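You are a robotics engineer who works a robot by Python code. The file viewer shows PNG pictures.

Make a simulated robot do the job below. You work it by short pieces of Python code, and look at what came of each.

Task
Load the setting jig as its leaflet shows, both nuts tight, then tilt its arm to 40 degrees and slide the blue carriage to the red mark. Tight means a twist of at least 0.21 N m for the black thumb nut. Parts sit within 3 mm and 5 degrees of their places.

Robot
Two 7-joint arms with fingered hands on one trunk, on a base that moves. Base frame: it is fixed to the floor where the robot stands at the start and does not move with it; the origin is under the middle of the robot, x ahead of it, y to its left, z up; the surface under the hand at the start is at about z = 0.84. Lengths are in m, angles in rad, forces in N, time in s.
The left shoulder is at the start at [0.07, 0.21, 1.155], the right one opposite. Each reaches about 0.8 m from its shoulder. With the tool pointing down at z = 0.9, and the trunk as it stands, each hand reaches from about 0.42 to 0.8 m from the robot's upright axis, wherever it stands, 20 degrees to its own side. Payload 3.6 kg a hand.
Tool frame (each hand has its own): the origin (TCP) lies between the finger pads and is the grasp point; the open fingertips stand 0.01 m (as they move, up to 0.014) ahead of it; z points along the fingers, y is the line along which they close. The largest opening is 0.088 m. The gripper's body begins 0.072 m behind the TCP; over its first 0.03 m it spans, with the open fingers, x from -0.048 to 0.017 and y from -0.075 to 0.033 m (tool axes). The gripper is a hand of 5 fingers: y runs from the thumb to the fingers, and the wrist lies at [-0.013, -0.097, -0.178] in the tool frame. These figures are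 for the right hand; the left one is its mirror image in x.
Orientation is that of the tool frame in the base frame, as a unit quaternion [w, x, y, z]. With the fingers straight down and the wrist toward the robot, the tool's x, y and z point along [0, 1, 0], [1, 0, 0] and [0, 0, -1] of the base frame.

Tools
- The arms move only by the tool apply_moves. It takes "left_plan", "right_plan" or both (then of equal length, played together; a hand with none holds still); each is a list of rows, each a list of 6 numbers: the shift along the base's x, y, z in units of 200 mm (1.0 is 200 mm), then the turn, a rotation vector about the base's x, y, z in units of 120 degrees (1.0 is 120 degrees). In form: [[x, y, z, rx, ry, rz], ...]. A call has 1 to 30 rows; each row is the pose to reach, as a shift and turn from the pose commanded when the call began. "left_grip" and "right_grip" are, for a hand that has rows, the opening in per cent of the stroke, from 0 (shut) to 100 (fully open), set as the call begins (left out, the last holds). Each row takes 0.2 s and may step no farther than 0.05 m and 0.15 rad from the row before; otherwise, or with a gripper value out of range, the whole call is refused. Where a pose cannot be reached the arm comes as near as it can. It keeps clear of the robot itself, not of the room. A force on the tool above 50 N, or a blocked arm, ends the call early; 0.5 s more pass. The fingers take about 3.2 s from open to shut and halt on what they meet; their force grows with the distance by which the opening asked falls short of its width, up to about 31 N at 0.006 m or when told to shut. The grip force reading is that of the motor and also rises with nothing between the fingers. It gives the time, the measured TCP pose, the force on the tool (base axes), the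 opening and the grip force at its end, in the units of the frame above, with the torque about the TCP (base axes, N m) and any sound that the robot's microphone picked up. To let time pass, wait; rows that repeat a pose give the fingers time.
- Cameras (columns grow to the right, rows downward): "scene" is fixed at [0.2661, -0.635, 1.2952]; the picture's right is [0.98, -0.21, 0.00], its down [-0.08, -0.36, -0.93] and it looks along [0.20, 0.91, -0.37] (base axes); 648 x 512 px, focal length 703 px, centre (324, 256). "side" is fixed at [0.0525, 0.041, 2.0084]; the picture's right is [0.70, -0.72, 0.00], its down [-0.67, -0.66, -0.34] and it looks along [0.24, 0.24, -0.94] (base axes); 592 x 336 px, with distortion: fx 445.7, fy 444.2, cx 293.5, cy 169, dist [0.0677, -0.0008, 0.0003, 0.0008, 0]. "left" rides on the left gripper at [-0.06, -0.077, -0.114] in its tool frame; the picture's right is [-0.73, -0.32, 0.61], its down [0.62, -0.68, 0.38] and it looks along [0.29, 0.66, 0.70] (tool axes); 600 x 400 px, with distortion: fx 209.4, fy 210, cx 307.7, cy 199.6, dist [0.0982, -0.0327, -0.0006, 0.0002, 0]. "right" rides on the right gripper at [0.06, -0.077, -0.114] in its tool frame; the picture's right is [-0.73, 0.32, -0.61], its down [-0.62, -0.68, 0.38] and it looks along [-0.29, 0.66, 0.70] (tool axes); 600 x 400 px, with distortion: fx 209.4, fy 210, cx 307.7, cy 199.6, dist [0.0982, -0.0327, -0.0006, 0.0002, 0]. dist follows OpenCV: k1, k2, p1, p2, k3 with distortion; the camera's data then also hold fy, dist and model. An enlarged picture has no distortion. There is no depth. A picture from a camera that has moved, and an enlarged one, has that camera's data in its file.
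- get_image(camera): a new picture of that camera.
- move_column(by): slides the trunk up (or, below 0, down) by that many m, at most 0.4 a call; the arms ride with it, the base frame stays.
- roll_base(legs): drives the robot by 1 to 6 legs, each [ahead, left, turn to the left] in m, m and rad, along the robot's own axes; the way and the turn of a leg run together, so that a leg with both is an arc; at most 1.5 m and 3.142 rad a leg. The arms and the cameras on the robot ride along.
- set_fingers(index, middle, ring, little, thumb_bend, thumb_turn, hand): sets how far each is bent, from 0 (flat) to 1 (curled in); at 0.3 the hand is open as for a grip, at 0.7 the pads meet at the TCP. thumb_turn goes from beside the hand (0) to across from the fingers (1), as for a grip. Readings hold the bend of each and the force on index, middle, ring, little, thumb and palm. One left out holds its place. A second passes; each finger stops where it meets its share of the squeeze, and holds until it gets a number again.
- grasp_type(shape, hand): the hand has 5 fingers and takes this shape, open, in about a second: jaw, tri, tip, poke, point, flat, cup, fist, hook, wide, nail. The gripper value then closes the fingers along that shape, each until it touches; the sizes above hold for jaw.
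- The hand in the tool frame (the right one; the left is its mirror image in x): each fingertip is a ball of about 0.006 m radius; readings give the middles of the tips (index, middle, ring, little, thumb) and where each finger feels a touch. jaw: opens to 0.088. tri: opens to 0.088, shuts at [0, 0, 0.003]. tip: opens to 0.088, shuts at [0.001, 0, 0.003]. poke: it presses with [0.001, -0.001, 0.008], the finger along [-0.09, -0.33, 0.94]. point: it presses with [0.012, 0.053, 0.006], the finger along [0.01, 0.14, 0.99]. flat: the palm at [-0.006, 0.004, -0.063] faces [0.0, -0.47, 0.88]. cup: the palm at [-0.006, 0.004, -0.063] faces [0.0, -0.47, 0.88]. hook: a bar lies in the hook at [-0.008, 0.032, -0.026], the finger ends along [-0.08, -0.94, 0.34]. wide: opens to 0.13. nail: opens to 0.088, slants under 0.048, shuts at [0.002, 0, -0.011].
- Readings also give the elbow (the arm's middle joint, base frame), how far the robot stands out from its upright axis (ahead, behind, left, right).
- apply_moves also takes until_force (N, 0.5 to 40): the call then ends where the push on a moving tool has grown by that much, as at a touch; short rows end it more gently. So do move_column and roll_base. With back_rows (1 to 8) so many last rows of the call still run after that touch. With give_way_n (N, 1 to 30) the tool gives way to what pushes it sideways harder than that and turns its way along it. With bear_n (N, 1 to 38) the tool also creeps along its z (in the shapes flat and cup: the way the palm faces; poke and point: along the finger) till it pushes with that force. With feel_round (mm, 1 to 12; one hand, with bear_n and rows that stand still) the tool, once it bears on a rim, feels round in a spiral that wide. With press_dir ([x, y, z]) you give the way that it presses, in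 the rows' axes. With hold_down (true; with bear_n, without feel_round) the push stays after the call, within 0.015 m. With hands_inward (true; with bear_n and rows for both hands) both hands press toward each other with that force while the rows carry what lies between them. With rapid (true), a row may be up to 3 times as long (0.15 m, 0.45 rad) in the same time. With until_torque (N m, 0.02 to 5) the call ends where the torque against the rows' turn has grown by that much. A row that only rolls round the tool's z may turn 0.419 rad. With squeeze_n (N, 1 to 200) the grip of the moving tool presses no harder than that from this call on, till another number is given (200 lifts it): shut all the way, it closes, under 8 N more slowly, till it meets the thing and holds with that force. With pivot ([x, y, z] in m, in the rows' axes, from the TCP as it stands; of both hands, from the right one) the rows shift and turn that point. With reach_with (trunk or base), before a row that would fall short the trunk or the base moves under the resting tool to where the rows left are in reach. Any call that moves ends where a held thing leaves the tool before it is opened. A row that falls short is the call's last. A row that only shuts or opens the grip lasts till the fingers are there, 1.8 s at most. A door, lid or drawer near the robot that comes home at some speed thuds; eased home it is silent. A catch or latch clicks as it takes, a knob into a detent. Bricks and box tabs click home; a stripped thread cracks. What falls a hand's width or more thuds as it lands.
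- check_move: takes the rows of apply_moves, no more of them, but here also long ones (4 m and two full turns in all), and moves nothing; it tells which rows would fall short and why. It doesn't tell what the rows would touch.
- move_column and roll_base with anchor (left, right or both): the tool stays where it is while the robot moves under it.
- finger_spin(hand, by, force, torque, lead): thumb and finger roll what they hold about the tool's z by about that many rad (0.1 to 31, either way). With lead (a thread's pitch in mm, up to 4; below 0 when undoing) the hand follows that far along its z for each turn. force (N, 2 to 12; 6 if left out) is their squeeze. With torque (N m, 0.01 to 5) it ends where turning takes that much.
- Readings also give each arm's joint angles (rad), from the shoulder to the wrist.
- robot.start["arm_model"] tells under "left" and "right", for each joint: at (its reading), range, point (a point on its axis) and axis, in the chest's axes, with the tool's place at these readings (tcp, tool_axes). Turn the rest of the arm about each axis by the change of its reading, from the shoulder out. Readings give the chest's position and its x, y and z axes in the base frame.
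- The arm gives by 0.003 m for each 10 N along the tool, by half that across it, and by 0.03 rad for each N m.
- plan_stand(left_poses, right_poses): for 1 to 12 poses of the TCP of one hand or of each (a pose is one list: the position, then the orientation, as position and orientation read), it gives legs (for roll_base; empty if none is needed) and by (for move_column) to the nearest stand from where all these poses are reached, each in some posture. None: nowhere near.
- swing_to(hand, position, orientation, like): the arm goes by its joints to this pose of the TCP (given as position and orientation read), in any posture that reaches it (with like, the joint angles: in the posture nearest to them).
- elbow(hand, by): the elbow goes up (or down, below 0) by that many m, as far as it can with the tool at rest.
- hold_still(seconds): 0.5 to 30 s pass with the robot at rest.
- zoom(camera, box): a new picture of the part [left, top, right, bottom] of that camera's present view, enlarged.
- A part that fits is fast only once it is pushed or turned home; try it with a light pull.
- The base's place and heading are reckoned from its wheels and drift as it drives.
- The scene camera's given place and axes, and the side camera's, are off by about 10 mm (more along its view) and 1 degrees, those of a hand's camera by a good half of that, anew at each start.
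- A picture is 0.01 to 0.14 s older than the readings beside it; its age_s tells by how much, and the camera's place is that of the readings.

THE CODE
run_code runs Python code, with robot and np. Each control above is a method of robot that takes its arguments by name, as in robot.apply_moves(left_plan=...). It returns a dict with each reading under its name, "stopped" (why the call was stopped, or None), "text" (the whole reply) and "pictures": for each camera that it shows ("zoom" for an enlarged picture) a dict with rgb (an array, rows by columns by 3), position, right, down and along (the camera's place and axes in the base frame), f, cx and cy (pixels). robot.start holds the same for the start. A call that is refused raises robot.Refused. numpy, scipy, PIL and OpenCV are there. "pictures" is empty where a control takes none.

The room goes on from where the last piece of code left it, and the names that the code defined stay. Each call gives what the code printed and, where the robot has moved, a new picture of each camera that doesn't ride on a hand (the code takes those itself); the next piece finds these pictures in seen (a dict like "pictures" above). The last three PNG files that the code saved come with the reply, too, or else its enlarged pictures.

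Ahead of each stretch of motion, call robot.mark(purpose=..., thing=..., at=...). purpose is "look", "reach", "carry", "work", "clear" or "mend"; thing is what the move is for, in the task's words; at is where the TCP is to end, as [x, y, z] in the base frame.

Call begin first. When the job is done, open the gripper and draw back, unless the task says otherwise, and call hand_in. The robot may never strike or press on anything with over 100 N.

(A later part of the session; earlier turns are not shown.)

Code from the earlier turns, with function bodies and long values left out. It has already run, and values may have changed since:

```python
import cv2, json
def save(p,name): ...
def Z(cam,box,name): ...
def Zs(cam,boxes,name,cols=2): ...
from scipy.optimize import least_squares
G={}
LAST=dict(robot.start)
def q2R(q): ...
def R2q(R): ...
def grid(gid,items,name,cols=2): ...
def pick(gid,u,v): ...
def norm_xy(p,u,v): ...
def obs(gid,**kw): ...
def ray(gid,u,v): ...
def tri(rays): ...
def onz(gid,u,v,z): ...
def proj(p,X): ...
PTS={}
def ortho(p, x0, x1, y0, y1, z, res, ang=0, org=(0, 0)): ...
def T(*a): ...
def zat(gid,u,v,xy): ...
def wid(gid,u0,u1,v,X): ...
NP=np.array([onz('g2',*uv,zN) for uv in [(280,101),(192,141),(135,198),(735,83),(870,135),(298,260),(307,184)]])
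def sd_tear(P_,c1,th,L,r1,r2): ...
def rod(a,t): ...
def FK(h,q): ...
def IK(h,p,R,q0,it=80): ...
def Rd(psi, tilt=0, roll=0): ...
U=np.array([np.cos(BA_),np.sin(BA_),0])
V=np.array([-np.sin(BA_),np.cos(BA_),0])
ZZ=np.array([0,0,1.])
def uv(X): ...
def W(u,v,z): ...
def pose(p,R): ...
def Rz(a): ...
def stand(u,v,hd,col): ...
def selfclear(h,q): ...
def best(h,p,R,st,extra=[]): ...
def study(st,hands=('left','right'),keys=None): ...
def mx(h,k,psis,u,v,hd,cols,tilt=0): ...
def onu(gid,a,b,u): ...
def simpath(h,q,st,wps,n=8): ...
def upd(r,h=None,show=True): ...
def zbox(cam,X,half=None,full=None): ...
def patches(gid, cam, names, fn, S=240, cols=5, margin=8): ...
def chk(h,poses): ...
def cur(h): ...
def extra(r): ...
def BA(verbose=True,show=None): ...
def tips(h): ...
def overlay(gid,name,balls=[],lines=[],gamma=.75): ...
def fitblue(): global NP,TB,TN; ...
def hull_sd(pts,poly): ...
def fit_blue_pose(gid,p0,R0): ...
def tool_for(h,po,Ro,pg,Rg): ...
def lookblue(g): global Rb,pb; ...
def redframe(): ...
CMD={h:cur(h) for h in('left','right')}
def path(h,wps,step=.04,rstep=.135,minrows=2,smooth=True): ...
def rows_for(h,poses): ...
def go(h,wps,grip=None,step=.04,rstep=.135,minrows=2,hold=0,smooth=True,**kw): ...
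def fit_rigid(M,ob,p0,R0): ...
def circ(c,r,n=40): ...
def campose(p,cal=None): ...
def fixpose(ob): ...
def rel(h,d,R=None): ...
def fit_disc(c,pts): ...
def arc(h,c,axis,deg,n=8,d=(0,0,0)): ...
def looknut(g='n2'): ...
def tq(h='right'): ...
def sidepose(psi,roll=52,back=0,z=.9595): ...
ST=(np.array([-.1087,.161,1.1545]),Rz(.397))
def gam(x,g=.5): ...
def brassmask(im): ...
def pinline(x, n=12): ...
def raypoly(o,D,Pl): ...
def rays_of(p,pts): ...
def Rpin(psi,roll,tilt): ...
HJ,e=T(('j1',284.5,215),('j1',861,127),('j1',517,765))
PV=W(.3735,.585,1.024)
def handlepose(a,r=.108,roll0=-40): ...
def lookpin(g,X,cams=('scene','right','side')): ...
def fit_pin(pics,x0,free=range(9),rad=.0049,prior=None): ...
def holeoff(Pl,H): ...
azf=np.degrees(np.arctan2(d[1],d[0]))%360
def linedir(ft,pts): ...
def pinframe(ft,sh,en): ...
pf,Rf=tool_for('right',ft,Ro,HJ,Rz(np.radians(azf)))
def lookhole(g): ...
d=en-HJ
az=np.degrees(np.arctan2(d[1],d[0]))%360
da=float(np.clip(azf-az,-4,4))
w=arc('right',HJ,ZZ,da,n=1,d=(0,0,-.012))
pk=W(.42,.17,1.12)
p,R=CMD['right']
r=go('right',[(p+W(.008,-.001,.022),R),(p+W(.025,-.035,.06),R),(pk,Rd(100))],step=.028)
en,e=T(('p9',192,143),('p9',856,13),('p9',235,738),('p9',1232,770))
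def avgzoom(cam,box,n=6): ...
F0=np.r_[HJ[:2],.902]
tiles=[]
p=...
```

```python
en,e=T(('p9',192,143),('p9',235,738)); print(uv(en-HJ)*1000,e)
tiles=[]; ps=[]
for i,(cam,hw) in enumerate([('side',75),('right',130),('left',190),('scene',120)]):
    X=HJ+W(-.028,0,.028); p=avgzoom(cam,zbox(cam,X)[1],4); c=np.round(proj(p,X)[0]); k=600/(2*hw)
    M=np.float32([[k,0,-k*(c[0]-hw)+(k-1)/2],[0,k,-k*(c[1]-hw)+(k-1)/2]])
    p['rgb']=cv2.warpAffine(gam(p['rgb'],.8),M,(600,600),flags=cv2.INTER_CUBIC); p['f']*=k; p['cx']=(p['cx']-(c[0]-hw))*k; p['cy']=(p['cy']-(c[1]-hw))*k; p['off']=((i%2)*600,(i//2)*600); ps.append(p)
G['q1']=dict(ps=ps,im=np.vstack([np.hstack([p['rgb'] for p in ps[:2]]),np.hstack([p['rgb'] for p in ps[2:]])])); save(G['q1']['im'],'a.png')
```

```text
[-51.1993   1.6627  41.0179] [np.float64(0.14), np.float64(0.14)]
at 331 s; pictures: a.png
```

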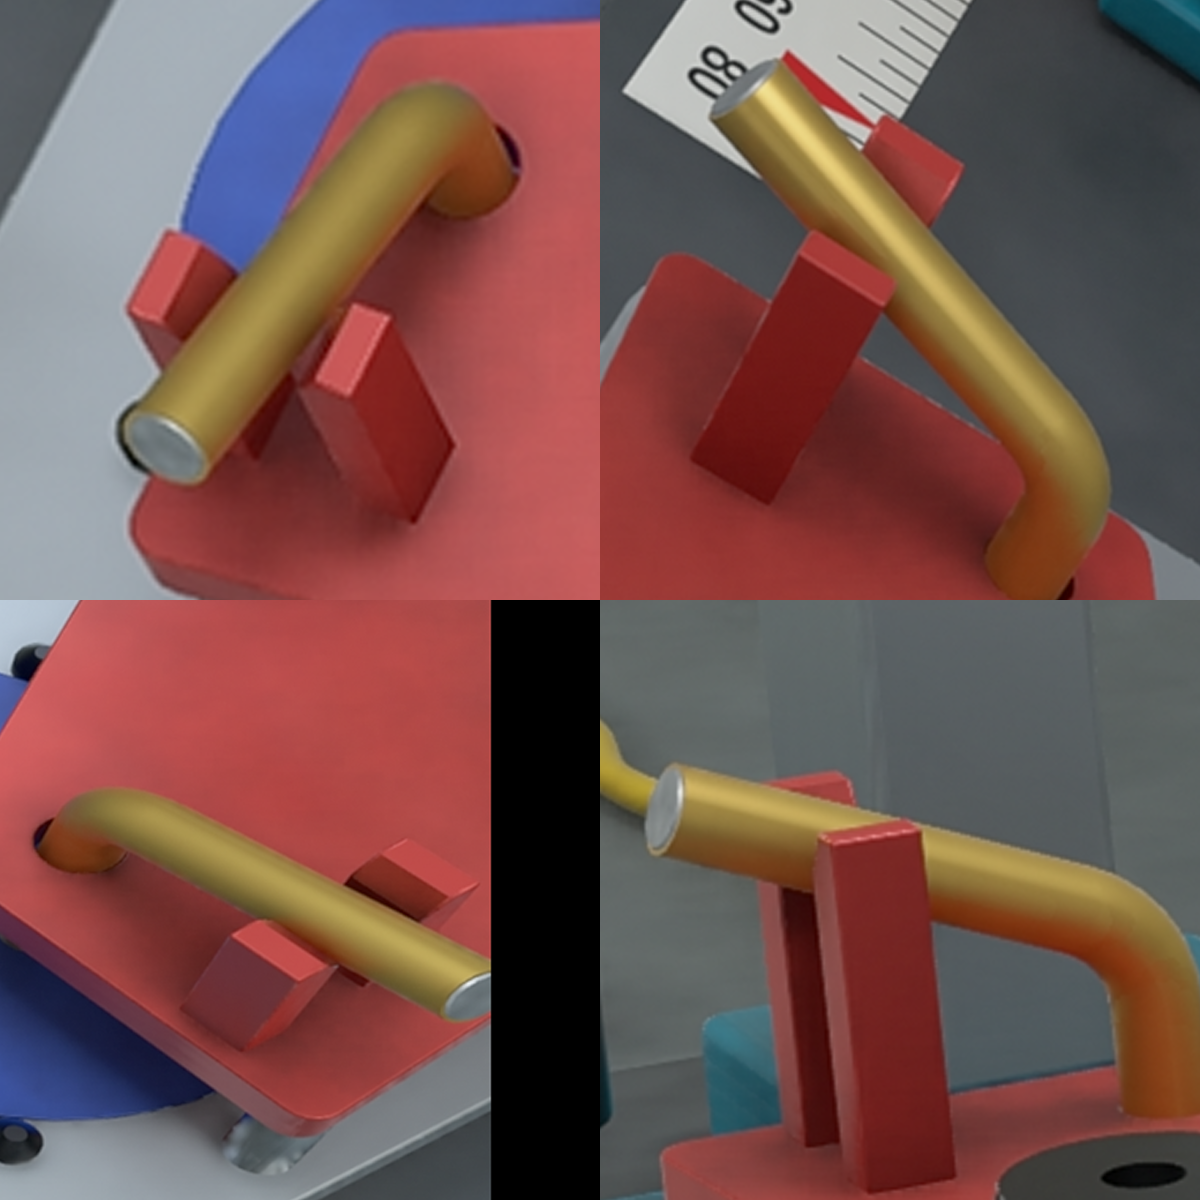

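```python
ph,Rh=handlepose(0,.11)
CMD['left']=cur('left')
wps=[(ph-Rh[:,2]*.13+[0,0,.03],Rd(22.9,0,-28)),(ph-Rh[:,2]*.05,Rh)]
t=robot.check_move(left_plan=rows_for('left',wps+[handlepose(a,.11) for a in(0,20,41)]))['text']; print(t)
robot.mark(purpose='reach',thing="jig's arm",at=ph.tolist())
r=upd(robot.grasp_type(shape='tri',hand='left'),'left')
r=go('left',wps,grip=52); print(LAST['left_fingertips'],LAST['left_elbow'])
def cyl(a): 
    D=rod(U,np.radians(a)); th=np.linspace(0,2*np.pi,30); return [PV+(V*r_+.0125*(np.outer(np.cos(th),U)+np.outer(np.sin(th),ZZ)))@D.T for r_ in(.06,.11,.13)]
grid('h1',[('left',None),zbox('left',ph,90),zbox('side',ph),zbox('scene',ph)],None); overlay('h1','a.png',[(PTS[k],.001) for k in('hs1','hs2','hs3','hs4','sTL')],cyl(0))
```

```text
every row is in reach
left fingertips at the last pose, as now bent (base frame): [[0.129, 0.772, 1.095], [0.125, 0.785, 1.095], [0.119, 0.798, 1.098], [0.112, 0.809, 1.114], [0.036, 0.738, 1.096]]
stopped: None t 332.2
left p [0.0814, 0.6959, 1.3536] uv [0.3458 0.6094 1.3536] psi 22.8 z [-0.001 -0.002 -1.   ] F [-0.2, -0.2, 0.0] T [0.0, -0.02, -0.01] gap 0.0865 ff [0.0, 0.0, 0.0, 0.0, 0.0, 0.0]
stopped: None t 335.9
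left p [0.0591, 0.8103, 1.0648] uv [0.3697 0.7234 1.0648] psi 23.0 z [ 0.251 -0.591 -0.767] F [-0.8, -0.2, 0.0] T [-0.03, 0.02, -0.01] gap 0.0442 ff [0.1, 0.1, 0.1, 0.0, 0.0, 0.1]
  | left joints allow a turn about the tool's z of: [0.0, -1.396]
rows 12 err uv mm [-3.8 -3.7  2.5] q [0.757, 1.62, -1.279, 1.222, 2.873, -0.97, -0.796] chest [-0.1083, 0.161, 1.3246]
[[-0.0062, 0.0277, 0.0032], [0.0064, 0.0292, 0.0035], [0.0215, -0.0058, -0.0458], [0.0309, -0.0066, -0.0523], [-0.0002, -0.0292, 0.002]] [-0.233, 0.6688, 1.3203]
at 336 s; pictures: scene, side, a.png
```

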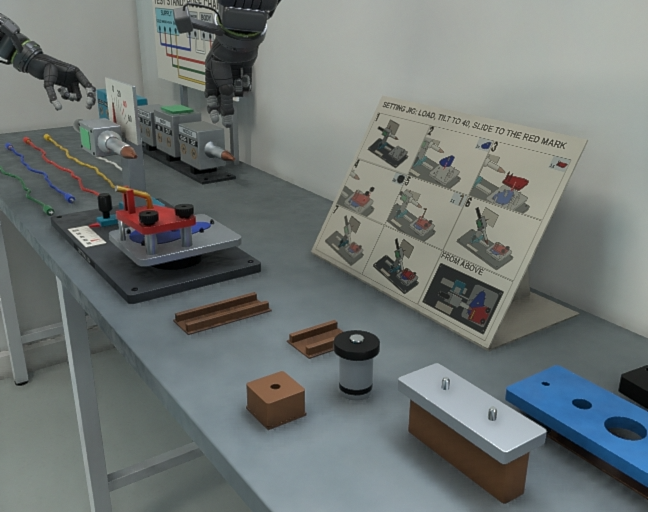

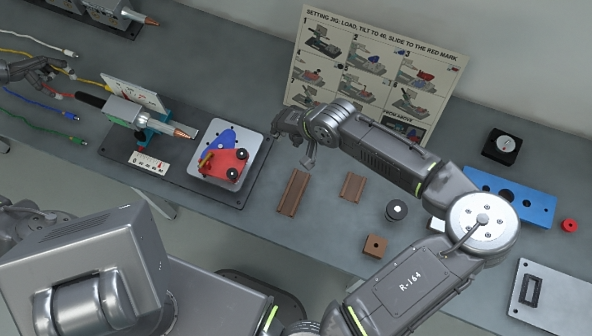

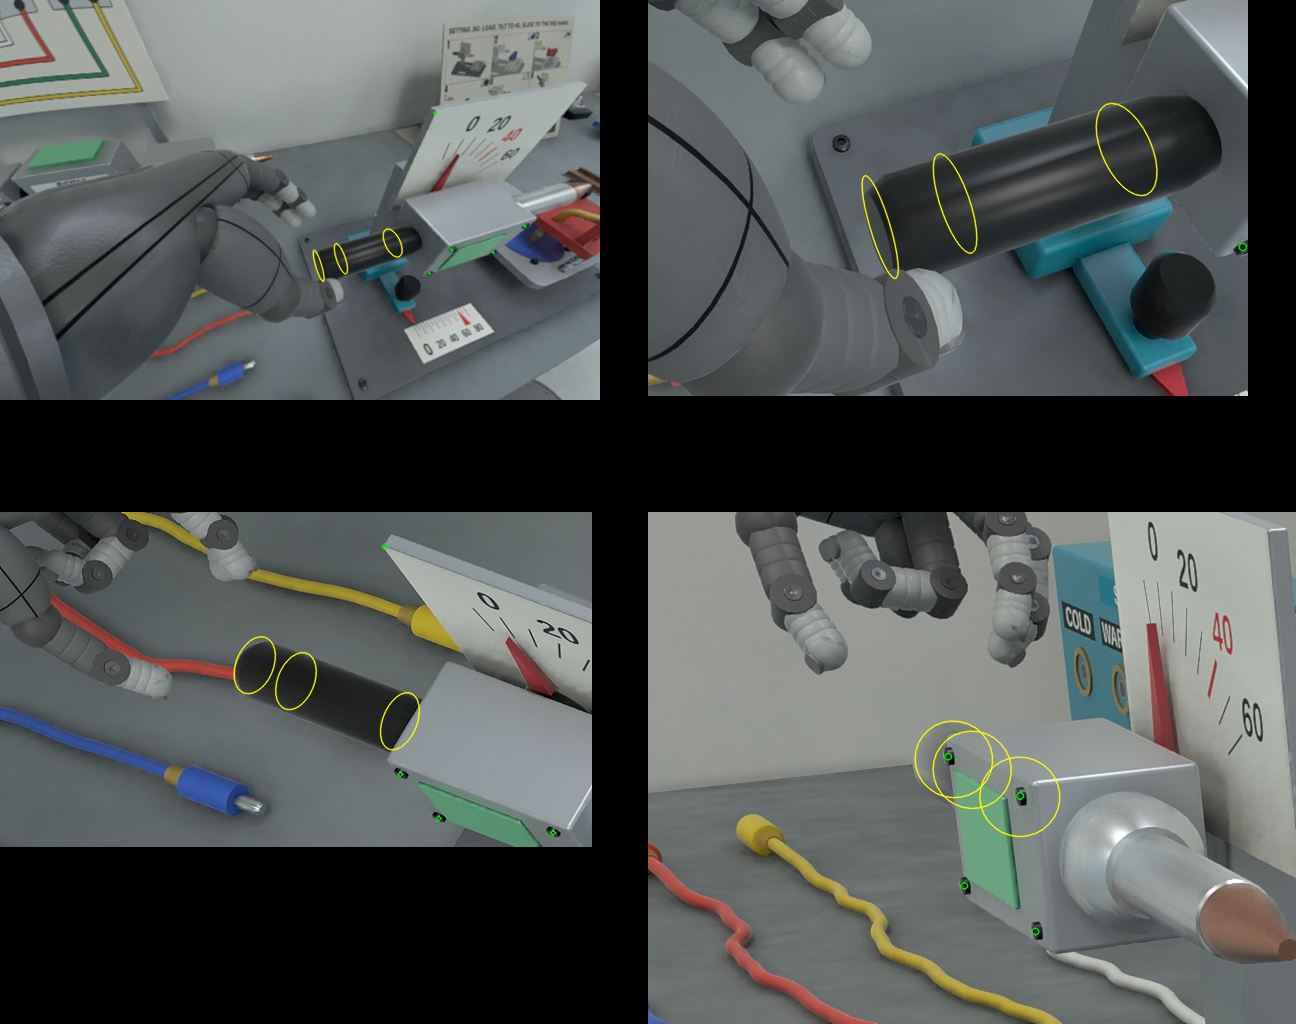

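```python
CMD['left']=wps[-1]
ph,Rh=handlepose(0,.106); ph=ph-Rh[:,2]*.0025
r=go('left',[(ph,Rh)],grip=44,step=.012,hold=2); print(LAST['left_fingertips'],LAST['left_elbow']); print([uv(t-PV) for t in tips('left')[[0,1,4]]])
def lookarm(g,a):
    X=cur('left')[0]
    grid(g,[zbox('left',W(.405,.565,1.075),80),zbox('left',X,90),zbox('side',W(.40,.58,1.07)),zbox('scene',W(.39,.56,1.06))],None); overlay(g,'a.png',[],cyl(a)[1:2])
lookarm('h2',0)
```

```text
stopped: None t 337.7
left p [0.0719, 0.7812, 1.0274] uv [0.3702 0.6917 1.0274] psi 23.0 z [ 0.251 -0.591 -0.767] F [-0.5, -0.3, 0.3] T [0.02, -0.04, 0.03] gap 0.0376 ff [0.0, 0.0, 0.0, 0.1, 0.0, 0.0]
  | left joints allow a turn about the tool's z of: [0.0, -2.094]
rows 8 err uv mm [-3.3 -1.   1.5] q [1.681, 1.611, -2.253, 1.325, 2.873, -0.838, -0.831] chest [-0.1082, 0.1615, 1.323]
[[-0.0061, 0.024, 0.0038], [0.0076, 0.025, 0.0043], [0.0215, -0.0058, -0.0458], [0.0311, -0.0069, -0.0525], [0.0002, -0.0256, 0.0033]] [-0.2344, 0.6689, 1.3042]
[array([0.0207, 0.0996, 0.0044]), array([ 0.0217,  0.1097, -0.0047]), array([-0.0289,  0.1047,  0.0007])]
at 338 s; pictures: scene, side, a.png
```

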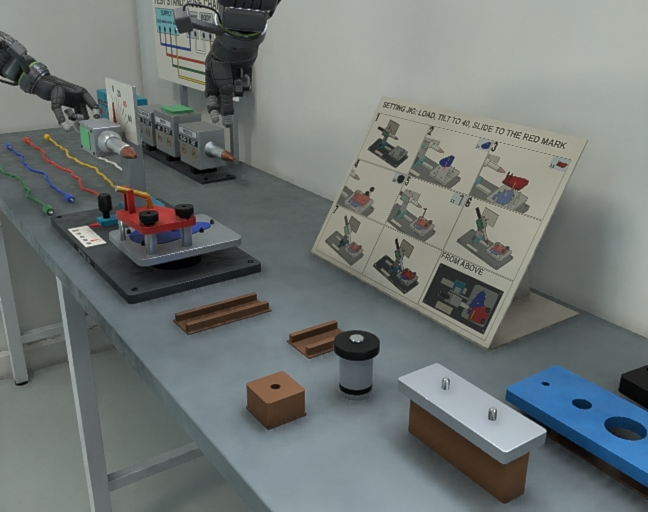

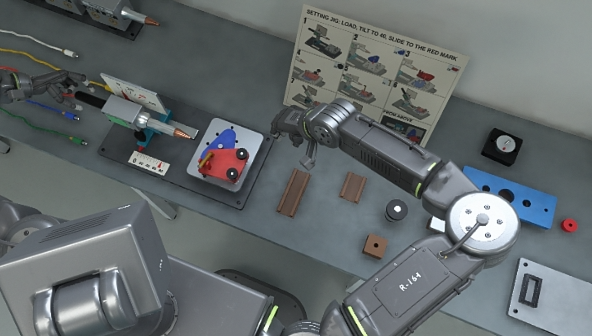

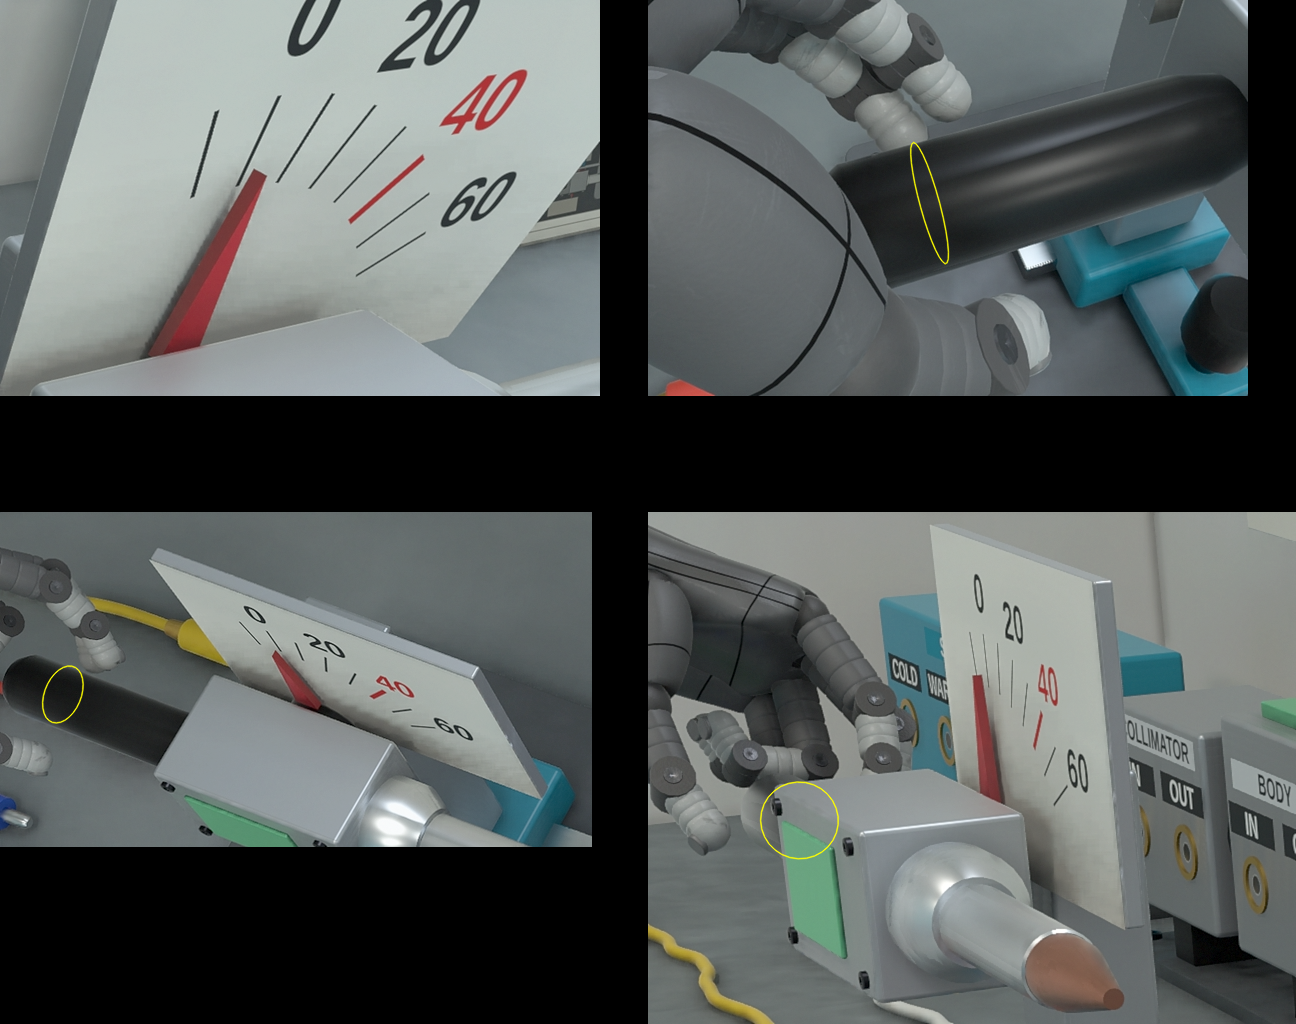

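```python
r=go('left',[rel('left',W(.0018,0,-.0005))],grip=0,squeeze_n=12,minrows=1,hold=3); print(LAST['left_fingertips'],r.get('left_touch'))
ff=LAST['left_finger forces']
if ff[4]>5 and ff[0]+ff[1]>5:
    w=arc('left',PV,U,37,n=12)
    robot.mark(purpose='work',thing="jig's arm",at=arc('left',PV,U,40,n=1)[0][0].tolist())
    r=go('left',w,rstep=.05,until_force=14); print(LAST['left_fingertips'],r.get('left_touch'))
lookarm('h3',37)
```

```text
stopped: None t 339.1
left p [0.0742, 0.7812, 1.0277] uv [0.3723 0.6908 1.0277] psi 23.0 z [ 0.251 -0.591 -0.767] F [-0.1, -0.2, 0.6] T [0.0, 0.01, -0.01] gap 0.0221 ff [3.7, 4.4, 0.1, 0.0, 8.0, 0.1]
  | left joints allow a turn about the tool's z of: [0.0, -2.094]
rows 4 err uv mm [-1.7 -1.5  1.7] q [1.726, 1.606, -2.299, 1.321, 2.873, -0.838, -0.827] chest [-0.108, 0.1615, 1.323]
[[-0.0064, 0.0172, 0.0028], [0.0077, 0.0169, 0.0035], [0.0206, -0.0057, -0.0481], [0.0299, -0.0064, -0.0545], [0.0005, -0.0159, 0.0027]] [[-0.0076, 0.0133, 0.0046], [0.0072, 0.0127, 0.0029], None, None, [0.0, -0.012, 0.0032]]
stopped: None t 342.5
left p [0.0828, 0.7609, 1.0893] uv [0.3724 0.6687 1.0893] psi 22.8 z [ 0.021 -0.048 -0.999] F [1.5, -1.6, -3.8] T [-0.02, 0.02, 0.02] gap 0.0201 ff [4.7, 5.9, 0.0, 0.0, 9.4, 0.1]
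  | left joints allow a turn about the tool's z of: [1.396, -1.047]
  | heard: click, click, click
rows 14 err uv mm [-1.   0.2 -1. ] q [1.728, 1.826, -1.871, 1.963, 1.401, -0.803, 0.204] chest [-0.1086, 0.1606, 1.3226]
[[-0.0077, 0.0162, 0.0031], [0.0086, 0.0162, 0.0037], [0.021, -0.0041, -0.0549], [0.0318, -0.0049, -0.0583], [0.0005, -0.0159, 0.0027]] [[-0.0071, 0.0126, 0.0035], [0.0068, 0.0134, 0.0025], None, None, [-0.0007, -0.0123, 0.0022]]
at 342 s; pictures: scene, side, a.png
```

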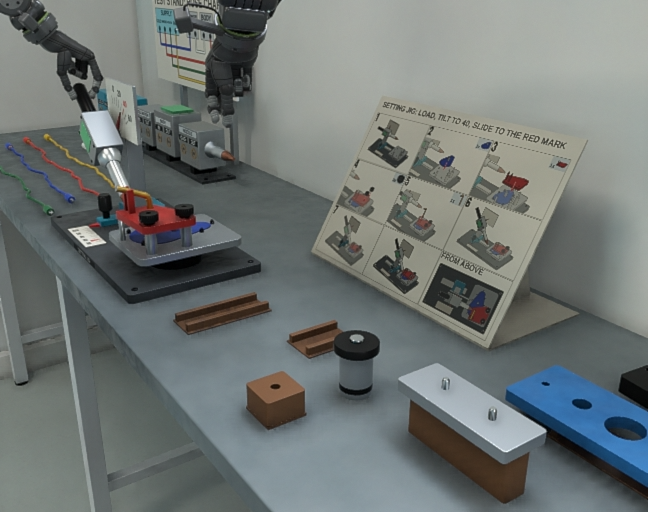

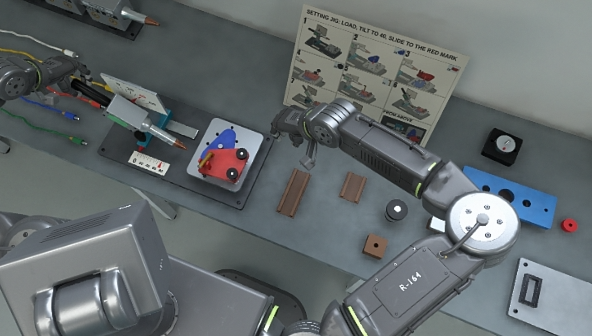

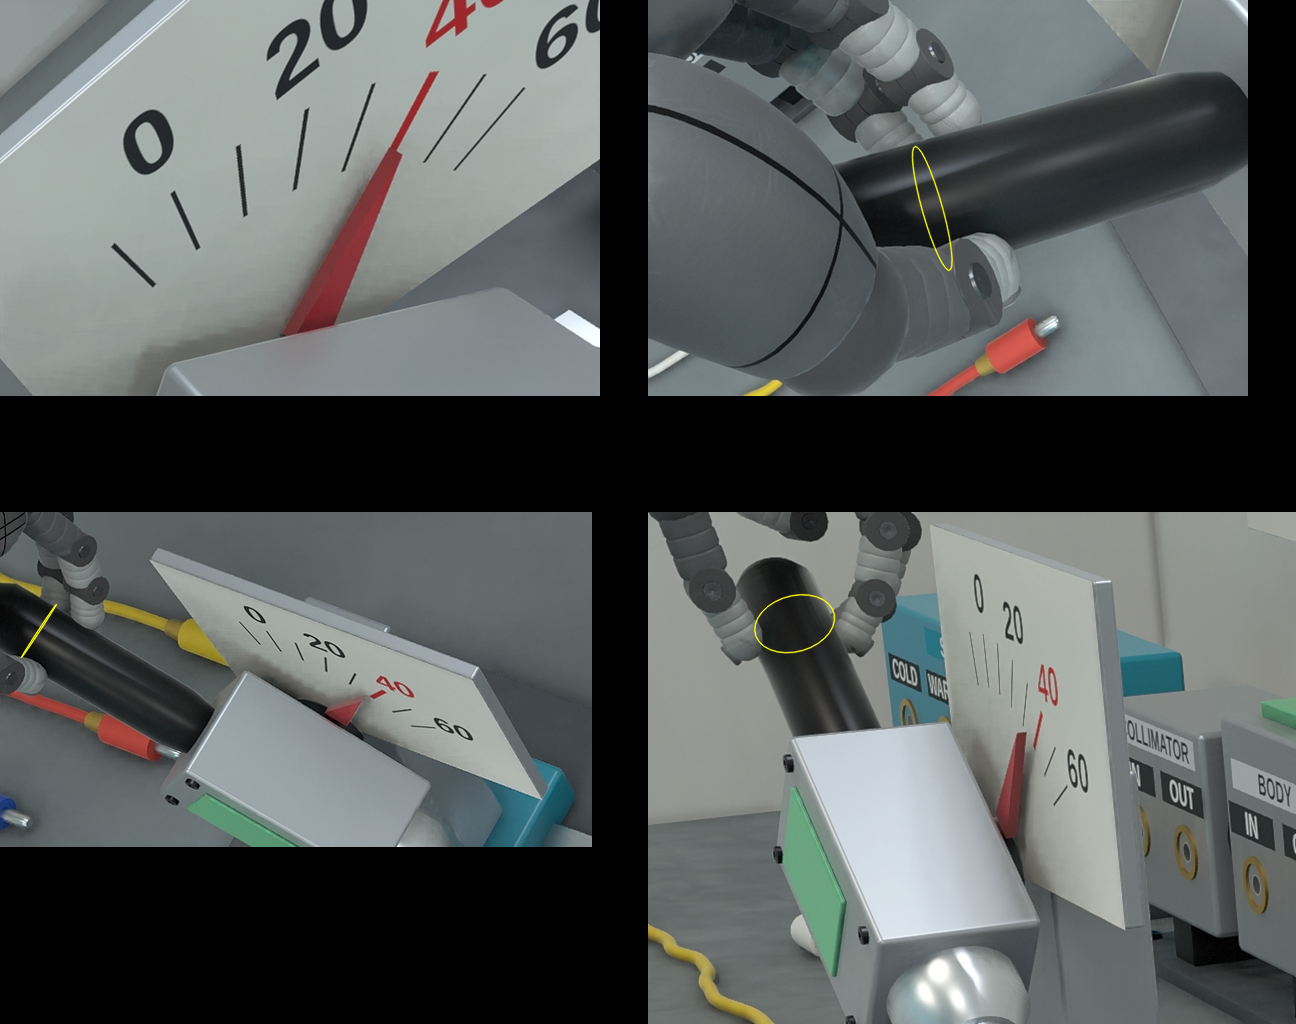

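```python
PTS['tip']=T(('g7',455,402),('g7',1066,647))[0]
def armangle(ob,slide=0):
    rs=[(PTS[n],ray(g,u,v)) for n,g,u,v in ob]
    s=least_squares(lambda x:np.concatenate([np.cross(PV-V*slide+rod(U,x[0])@(X-PV)-o,d) for X,(o,d) in rs])*1000,[.6]); print('angle %.2f'%np.degrees(s.x[0]),np.round(np.linalg.norm(s.fun.reshape(-1,3),axis=1),2)); return np.degrees(s.x[0])
a=armangle([('hs2','h3',787,763),('hs4','h3',777,854),('hs1','h3',862,935)])
r=go('left',arc('left',PV,U,float(np.clip(40-a-.5,2,5)),n=3),rstep=.025,hold=2)
def lookarm(g,a,slide=0):
    D=rod(U,np.radians(a)); Q=[PV-V*slide+D@(PTS[k]-PV) for k in('hs1','hs2','hs3','hs4','tip')]
    grid(g,[zbox('left',W(.405,.565-slide,1.075),80),zbox('side',Q[-1]+V*.03),zbox('side',W(.40,.58-slide,1.07)),zbox('scene',W(.37,.56-slide,1.04))],None); overlay(g,'a.png',[(q,.0005) for q in Q])
lookarm('h4',40)
```

```text
angle 36.77 [0.38 0.21 0.3 ]
stopped: None t 343.5
left p [0.0853, 0.7569, 1.0946] uv [0.3731 0.6641 1.0946] psi 23.0 z [ 0.004 -0.008 -1.   ] F [1.5, -0.4, -1.3] T [-0.07, 0.02, 0.01] gap 0.0201 ff [5.0, 6.6, 0.0, 0.0, 9.3, 0.0]
  | left joints allow a turn about the tool's z of: [1.396, -0.873]
  | heard: click
rows 5 err uv mm [ 0.2 -1.3  0.8] q [1.724, 1.826, -1.855, 2.004, 1.332, -0.827, 0.258] chest [-0.1086, 0.1606, 1.3227]
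at 344 s; pictures: scene, side, a.png
```

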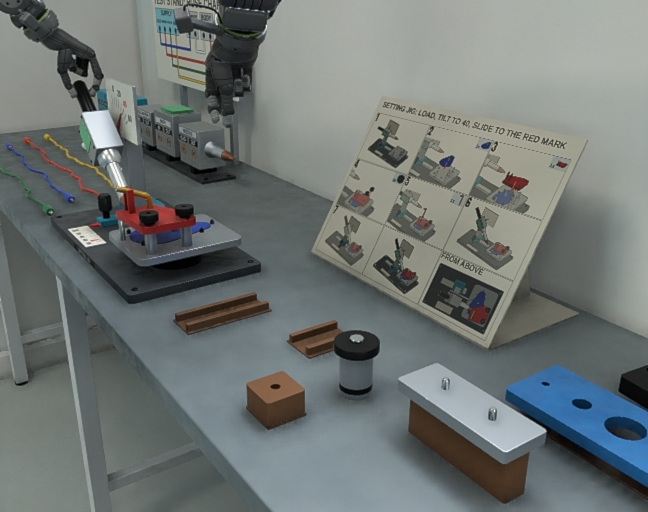

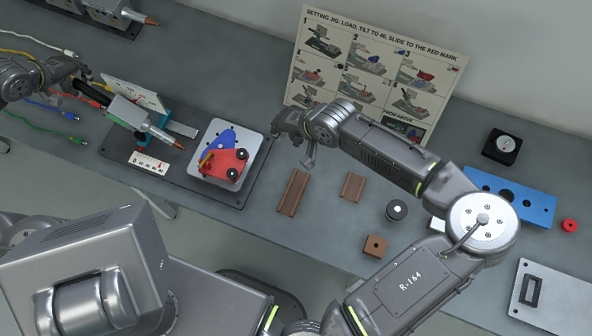

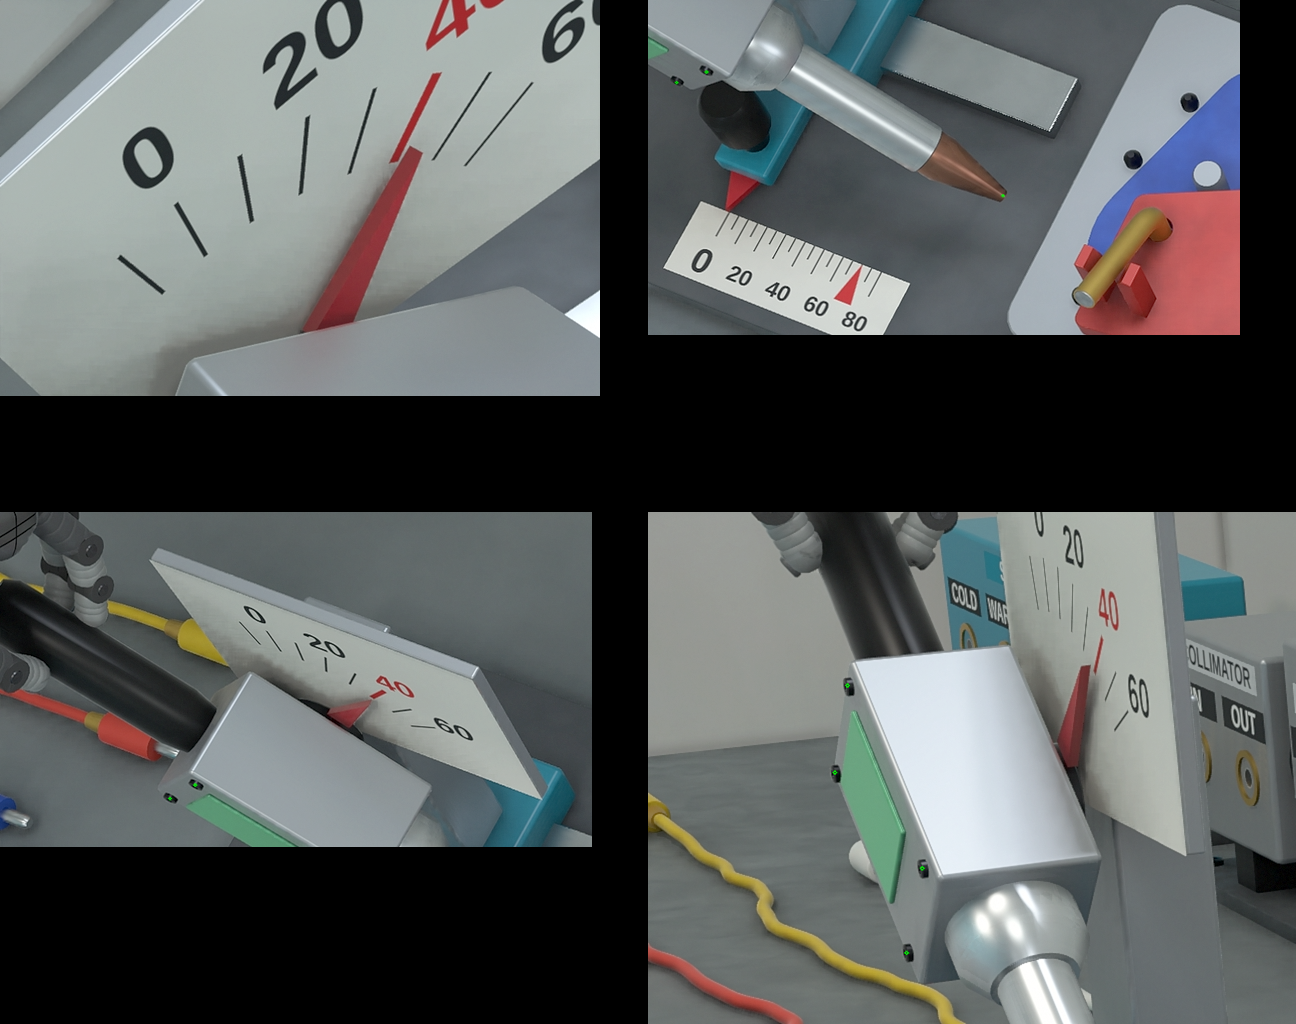

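```python
kk,e=T(('g7',973,116),('h1',1188,279)); print(uv(kk),e)
p,R=CMD['left']
robot.mark(purpose='clear',thing="jig's arm",at=(p+W(0,.01,.045)).tolist())
r=upd(robot.apply_moves(left_plan=[[0]*6],left_grip=48),'left'); extra(r)
Rk=Rd(22.9-90,0,68); KC=np.r_[kk[:2],kk[2]-.0155]; pk=KC-Rk[:,2]*.0025
wk=[(p+W(0,.008,.038),R),(p+W(-.06,.0,.05),Rd(8,0,8)),(W(.275,.615,1.03),Rd(-32,0,38)),(pk-Rk[:,2]*.085+[0,0,.012],Rd(-62,0,63)),(pk-Rk[:,2]*.05,Rk)]
print(robot.check_move(left_plan=rows_for('left',wk+[(pk,Rk),(pk-V*.07,Rk)]))['text'])
q=np.array(LAST['left_joint angles']); st=(np.array(LAST['chest position']),ST[1])
for pp,RR in wk+[(pk,Rk),(pk-V*.07,Rk)]:
    q,e,m=IK('left',st[1].T@(pp-st[0]),st[1].T@RR,q); print(np.round(q,2),round(m,2),'elbow',uv(st[0]+st[1]@FK('left',q)[3][3]),'cam',uv(pp+RR@[-.06,-.077,-.114]),'little',uv(pp+RR@[.048,.02,-.05]))
lookarm('h4',40)
```

```text
[0.3658 0.5852 0.9162] [np.float64(1.25), np.float64(1.25)]
stopped: None t 345.1
left p [0.0836, 0.757, 1.0939] uv [0.3716 0.6648 1.0939] psi 23.0 z [ 0.004 -0.008 -1.   ] F [0.6, -0.1, 0.3] T [-0.02, -0.01, 0.01] gap 0.0415 ff [0.0, 0.0, 0.0, 0.1, 0.0, 0.0]
  | left joints allow a turn about the tool's z of: [1.396, -0.873]
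every row is in reach
left fingertips at the last pose, as now bent (base frame): [[0.144, 0.591, 0.894], [0.15, 0.593, 0.907], [0.098, 0.607, 0.939], [0.097, 0.607, 0.95], [0.126, 0.643, 0.901]]
[ 1.33  1.82 -1.43  1.98  1.47 -0.83  0.22] 0.54 elbow [-0.0148  0.7039  1.3385] cam [0.2959 0.6135 1.2464] little [0.3929 0.7212 1.1819]
[ 1.24  2.04 -1.36  2.16  1.6  -0.76 -0.15] 0.36 elbow [-0.0731  0.6866  1.3654] cam [0.2192 0.6119 1.2487] little [0.3428 0.6989 1.2003]
[ 1.23  2.08 -1.96  2.3   0.82 -0.07 -0.51] 0.21 elbow [-0.0909  0.6809  1.3552] cam [0.1346 0.6105 1.0829] little [0.2923 0.6027 1.099 ]
[ 0.27  1.63 -1.53  1.87  1.01  0.81 -1.3 ] 0.6 elbow [0.0352 0.7075 1.3136] cam [0.1495 0.6505 0.9438] little [0.2638 0.5633 1.0109]
[ 0.13  1.48 -1.31  1.65  0.83  0.86 -1.19] 0.55 elbow [0.046  0.7025 1.2688] cam [0.1889 0.6622 0.9074] little [0.2887 0.5652 0.9836]
[ 0.15  1.35 -1.19  1.5   0.68  0.78 -1.02] 0.63 elbow [0.0561 0.6931 1.2327] cam [0.2353 0.6622 0.8887] little [0.3351 0.5652 0.9649]
[ 0.08  1.31 -1.11  1.7   0.82  0.6  -1.25] 0.81 elbow [0.0528 0.6888 1.219 ] cam [0.2353 0.5922 0.8887] little [0.3351 0.4952 0.9649]
at 345 s; pictures: scene, side, a.png
```

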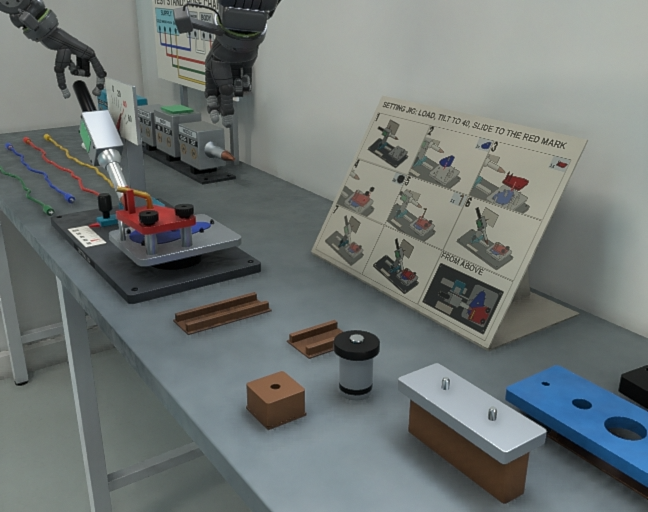

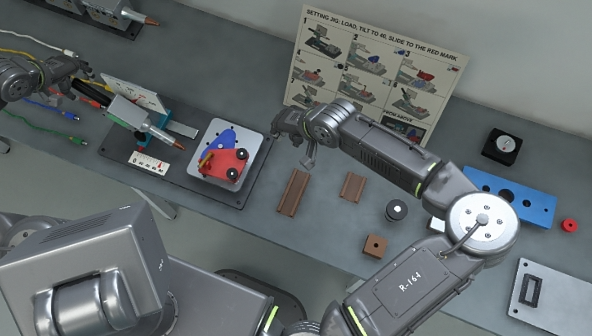

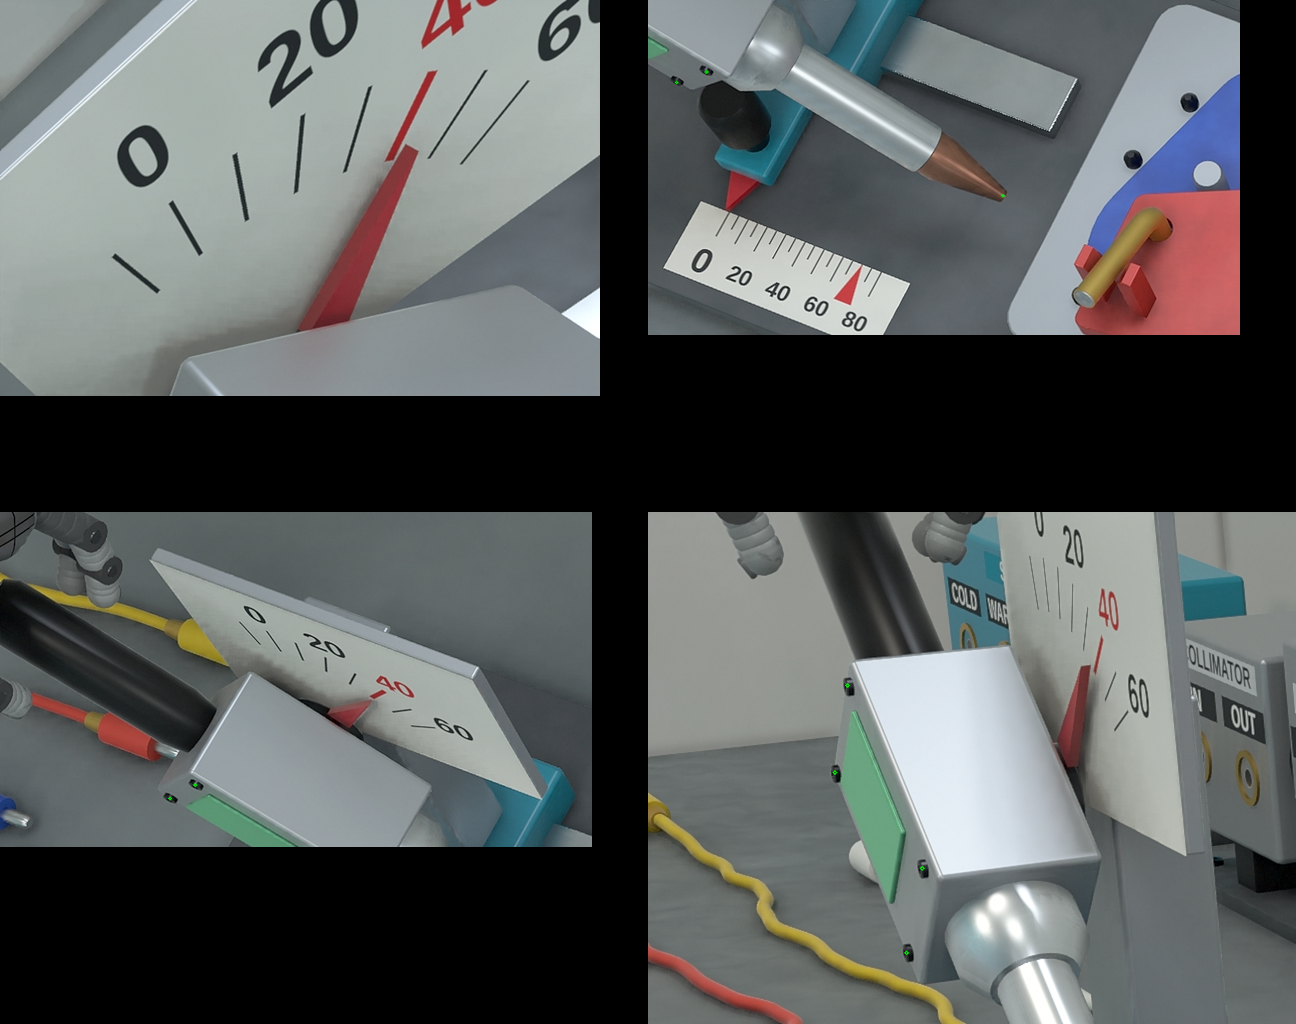

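```python
import inspect
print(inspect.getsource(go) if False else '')
print('cur',uv(cur('left')[0]))
print('KC',uv(KC),'pk',uv(pk))
for p,R in wk: print(np.round(uv(p),4), np.round(R[:,2],3), np.round(R[:,1],3))
print(Rk)
grid('i0',[('scene',None),('side',None),('left',None)],'a.png')
```

```text
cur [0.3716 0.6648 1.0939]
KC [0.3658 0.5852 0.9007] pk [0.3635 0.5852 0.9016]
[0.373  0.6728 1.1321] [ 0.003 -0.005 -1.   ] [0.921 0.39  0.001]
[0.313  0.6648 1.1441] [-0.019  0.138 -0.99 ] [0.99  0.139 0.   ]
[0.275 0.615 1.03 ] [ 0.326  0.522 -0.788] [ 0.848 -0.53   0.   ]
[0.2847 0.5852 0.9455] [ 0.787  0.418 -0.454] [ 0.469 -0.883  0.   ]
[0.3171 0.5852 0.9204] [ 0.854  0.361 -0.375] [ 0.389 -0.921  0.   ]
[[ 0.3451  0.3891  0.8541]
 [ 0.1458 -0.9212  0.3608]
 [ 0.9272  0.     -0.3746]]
at 345 s; pictures: a.png
```

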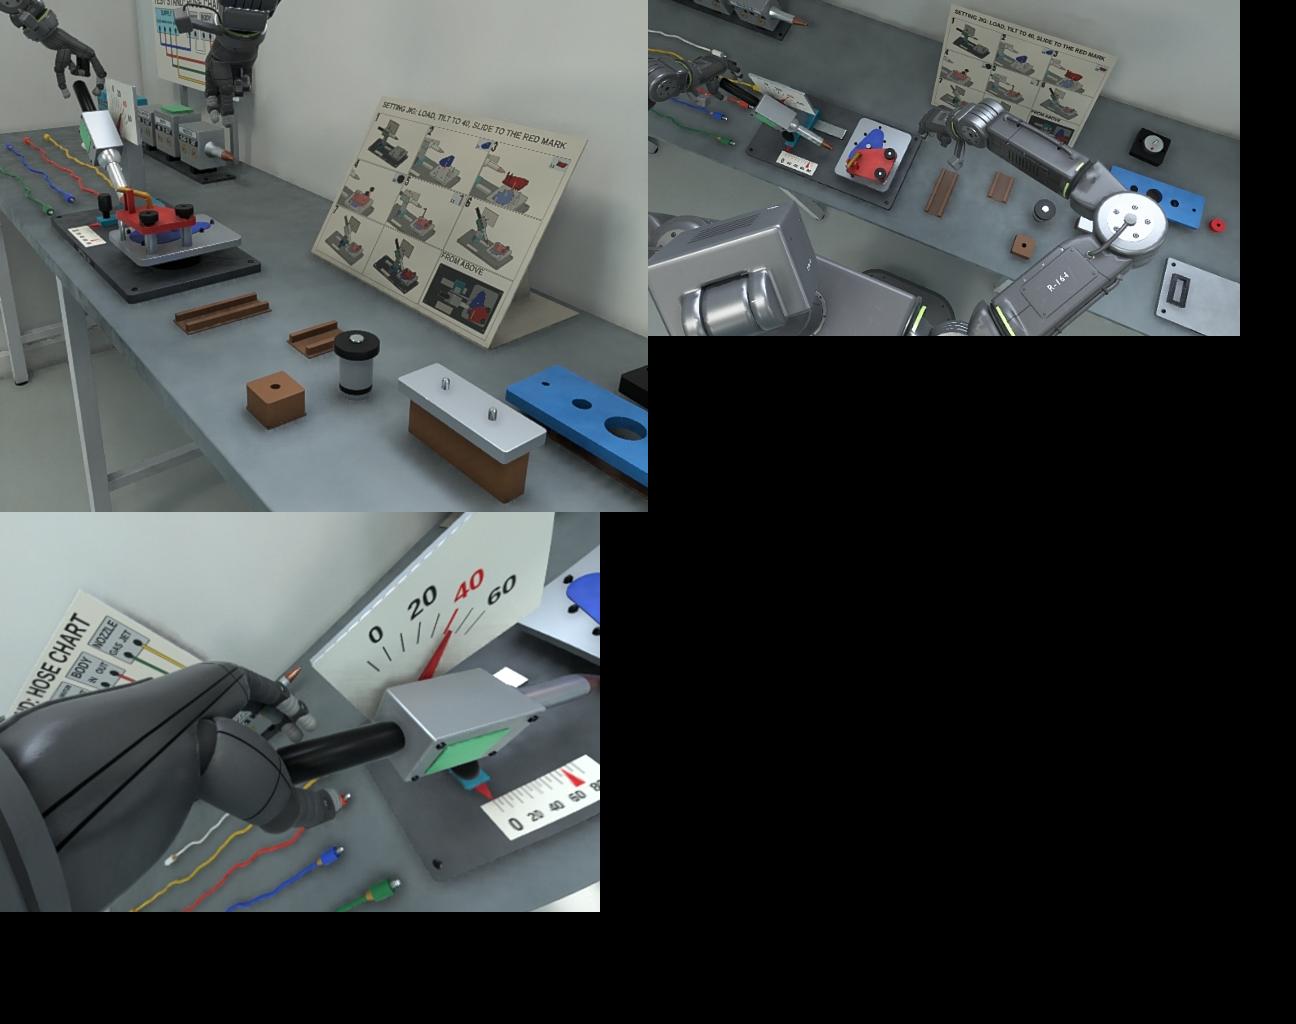

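```python
robot.mark(purpose='reach',thing='blue carriage',at=[float(x) for x in pk])
r=go('left',wk)
print(r['stopped']); print(uv(cur('left')[0]))
grid('i1',[zbox('scene',KC,90),zbox('side',KC,70),('left',None)],'a.png')
```

```text
stopped: None t 350.8
left p [0.0625, 0.6611, 0.9209] uv [0.3148 0.5847 0.9209] psi -67.5 z [ 0.856  0.353 -0.378] F [0.5, 0.7, 0.5] T [-0.02, -0.02, 0.0] gap 0.0415 ff [0.0, 0.0, 0.0, 0.1, 0.0, 0.1]
  | left joints allow a turn about the tool's z of: [0.698, -3.84]
rows 17 err uv mm [-2.3 -0.6  0.5] q [0.021, 1.485, -1.199, 1.662, 0.819, 0.855, -1.189] chest [-0.1076, 0.1608, 1.3234]
None
[0.3148 0.5847 0.9209]
at 351 s; pictures: scene, side, a.png
```

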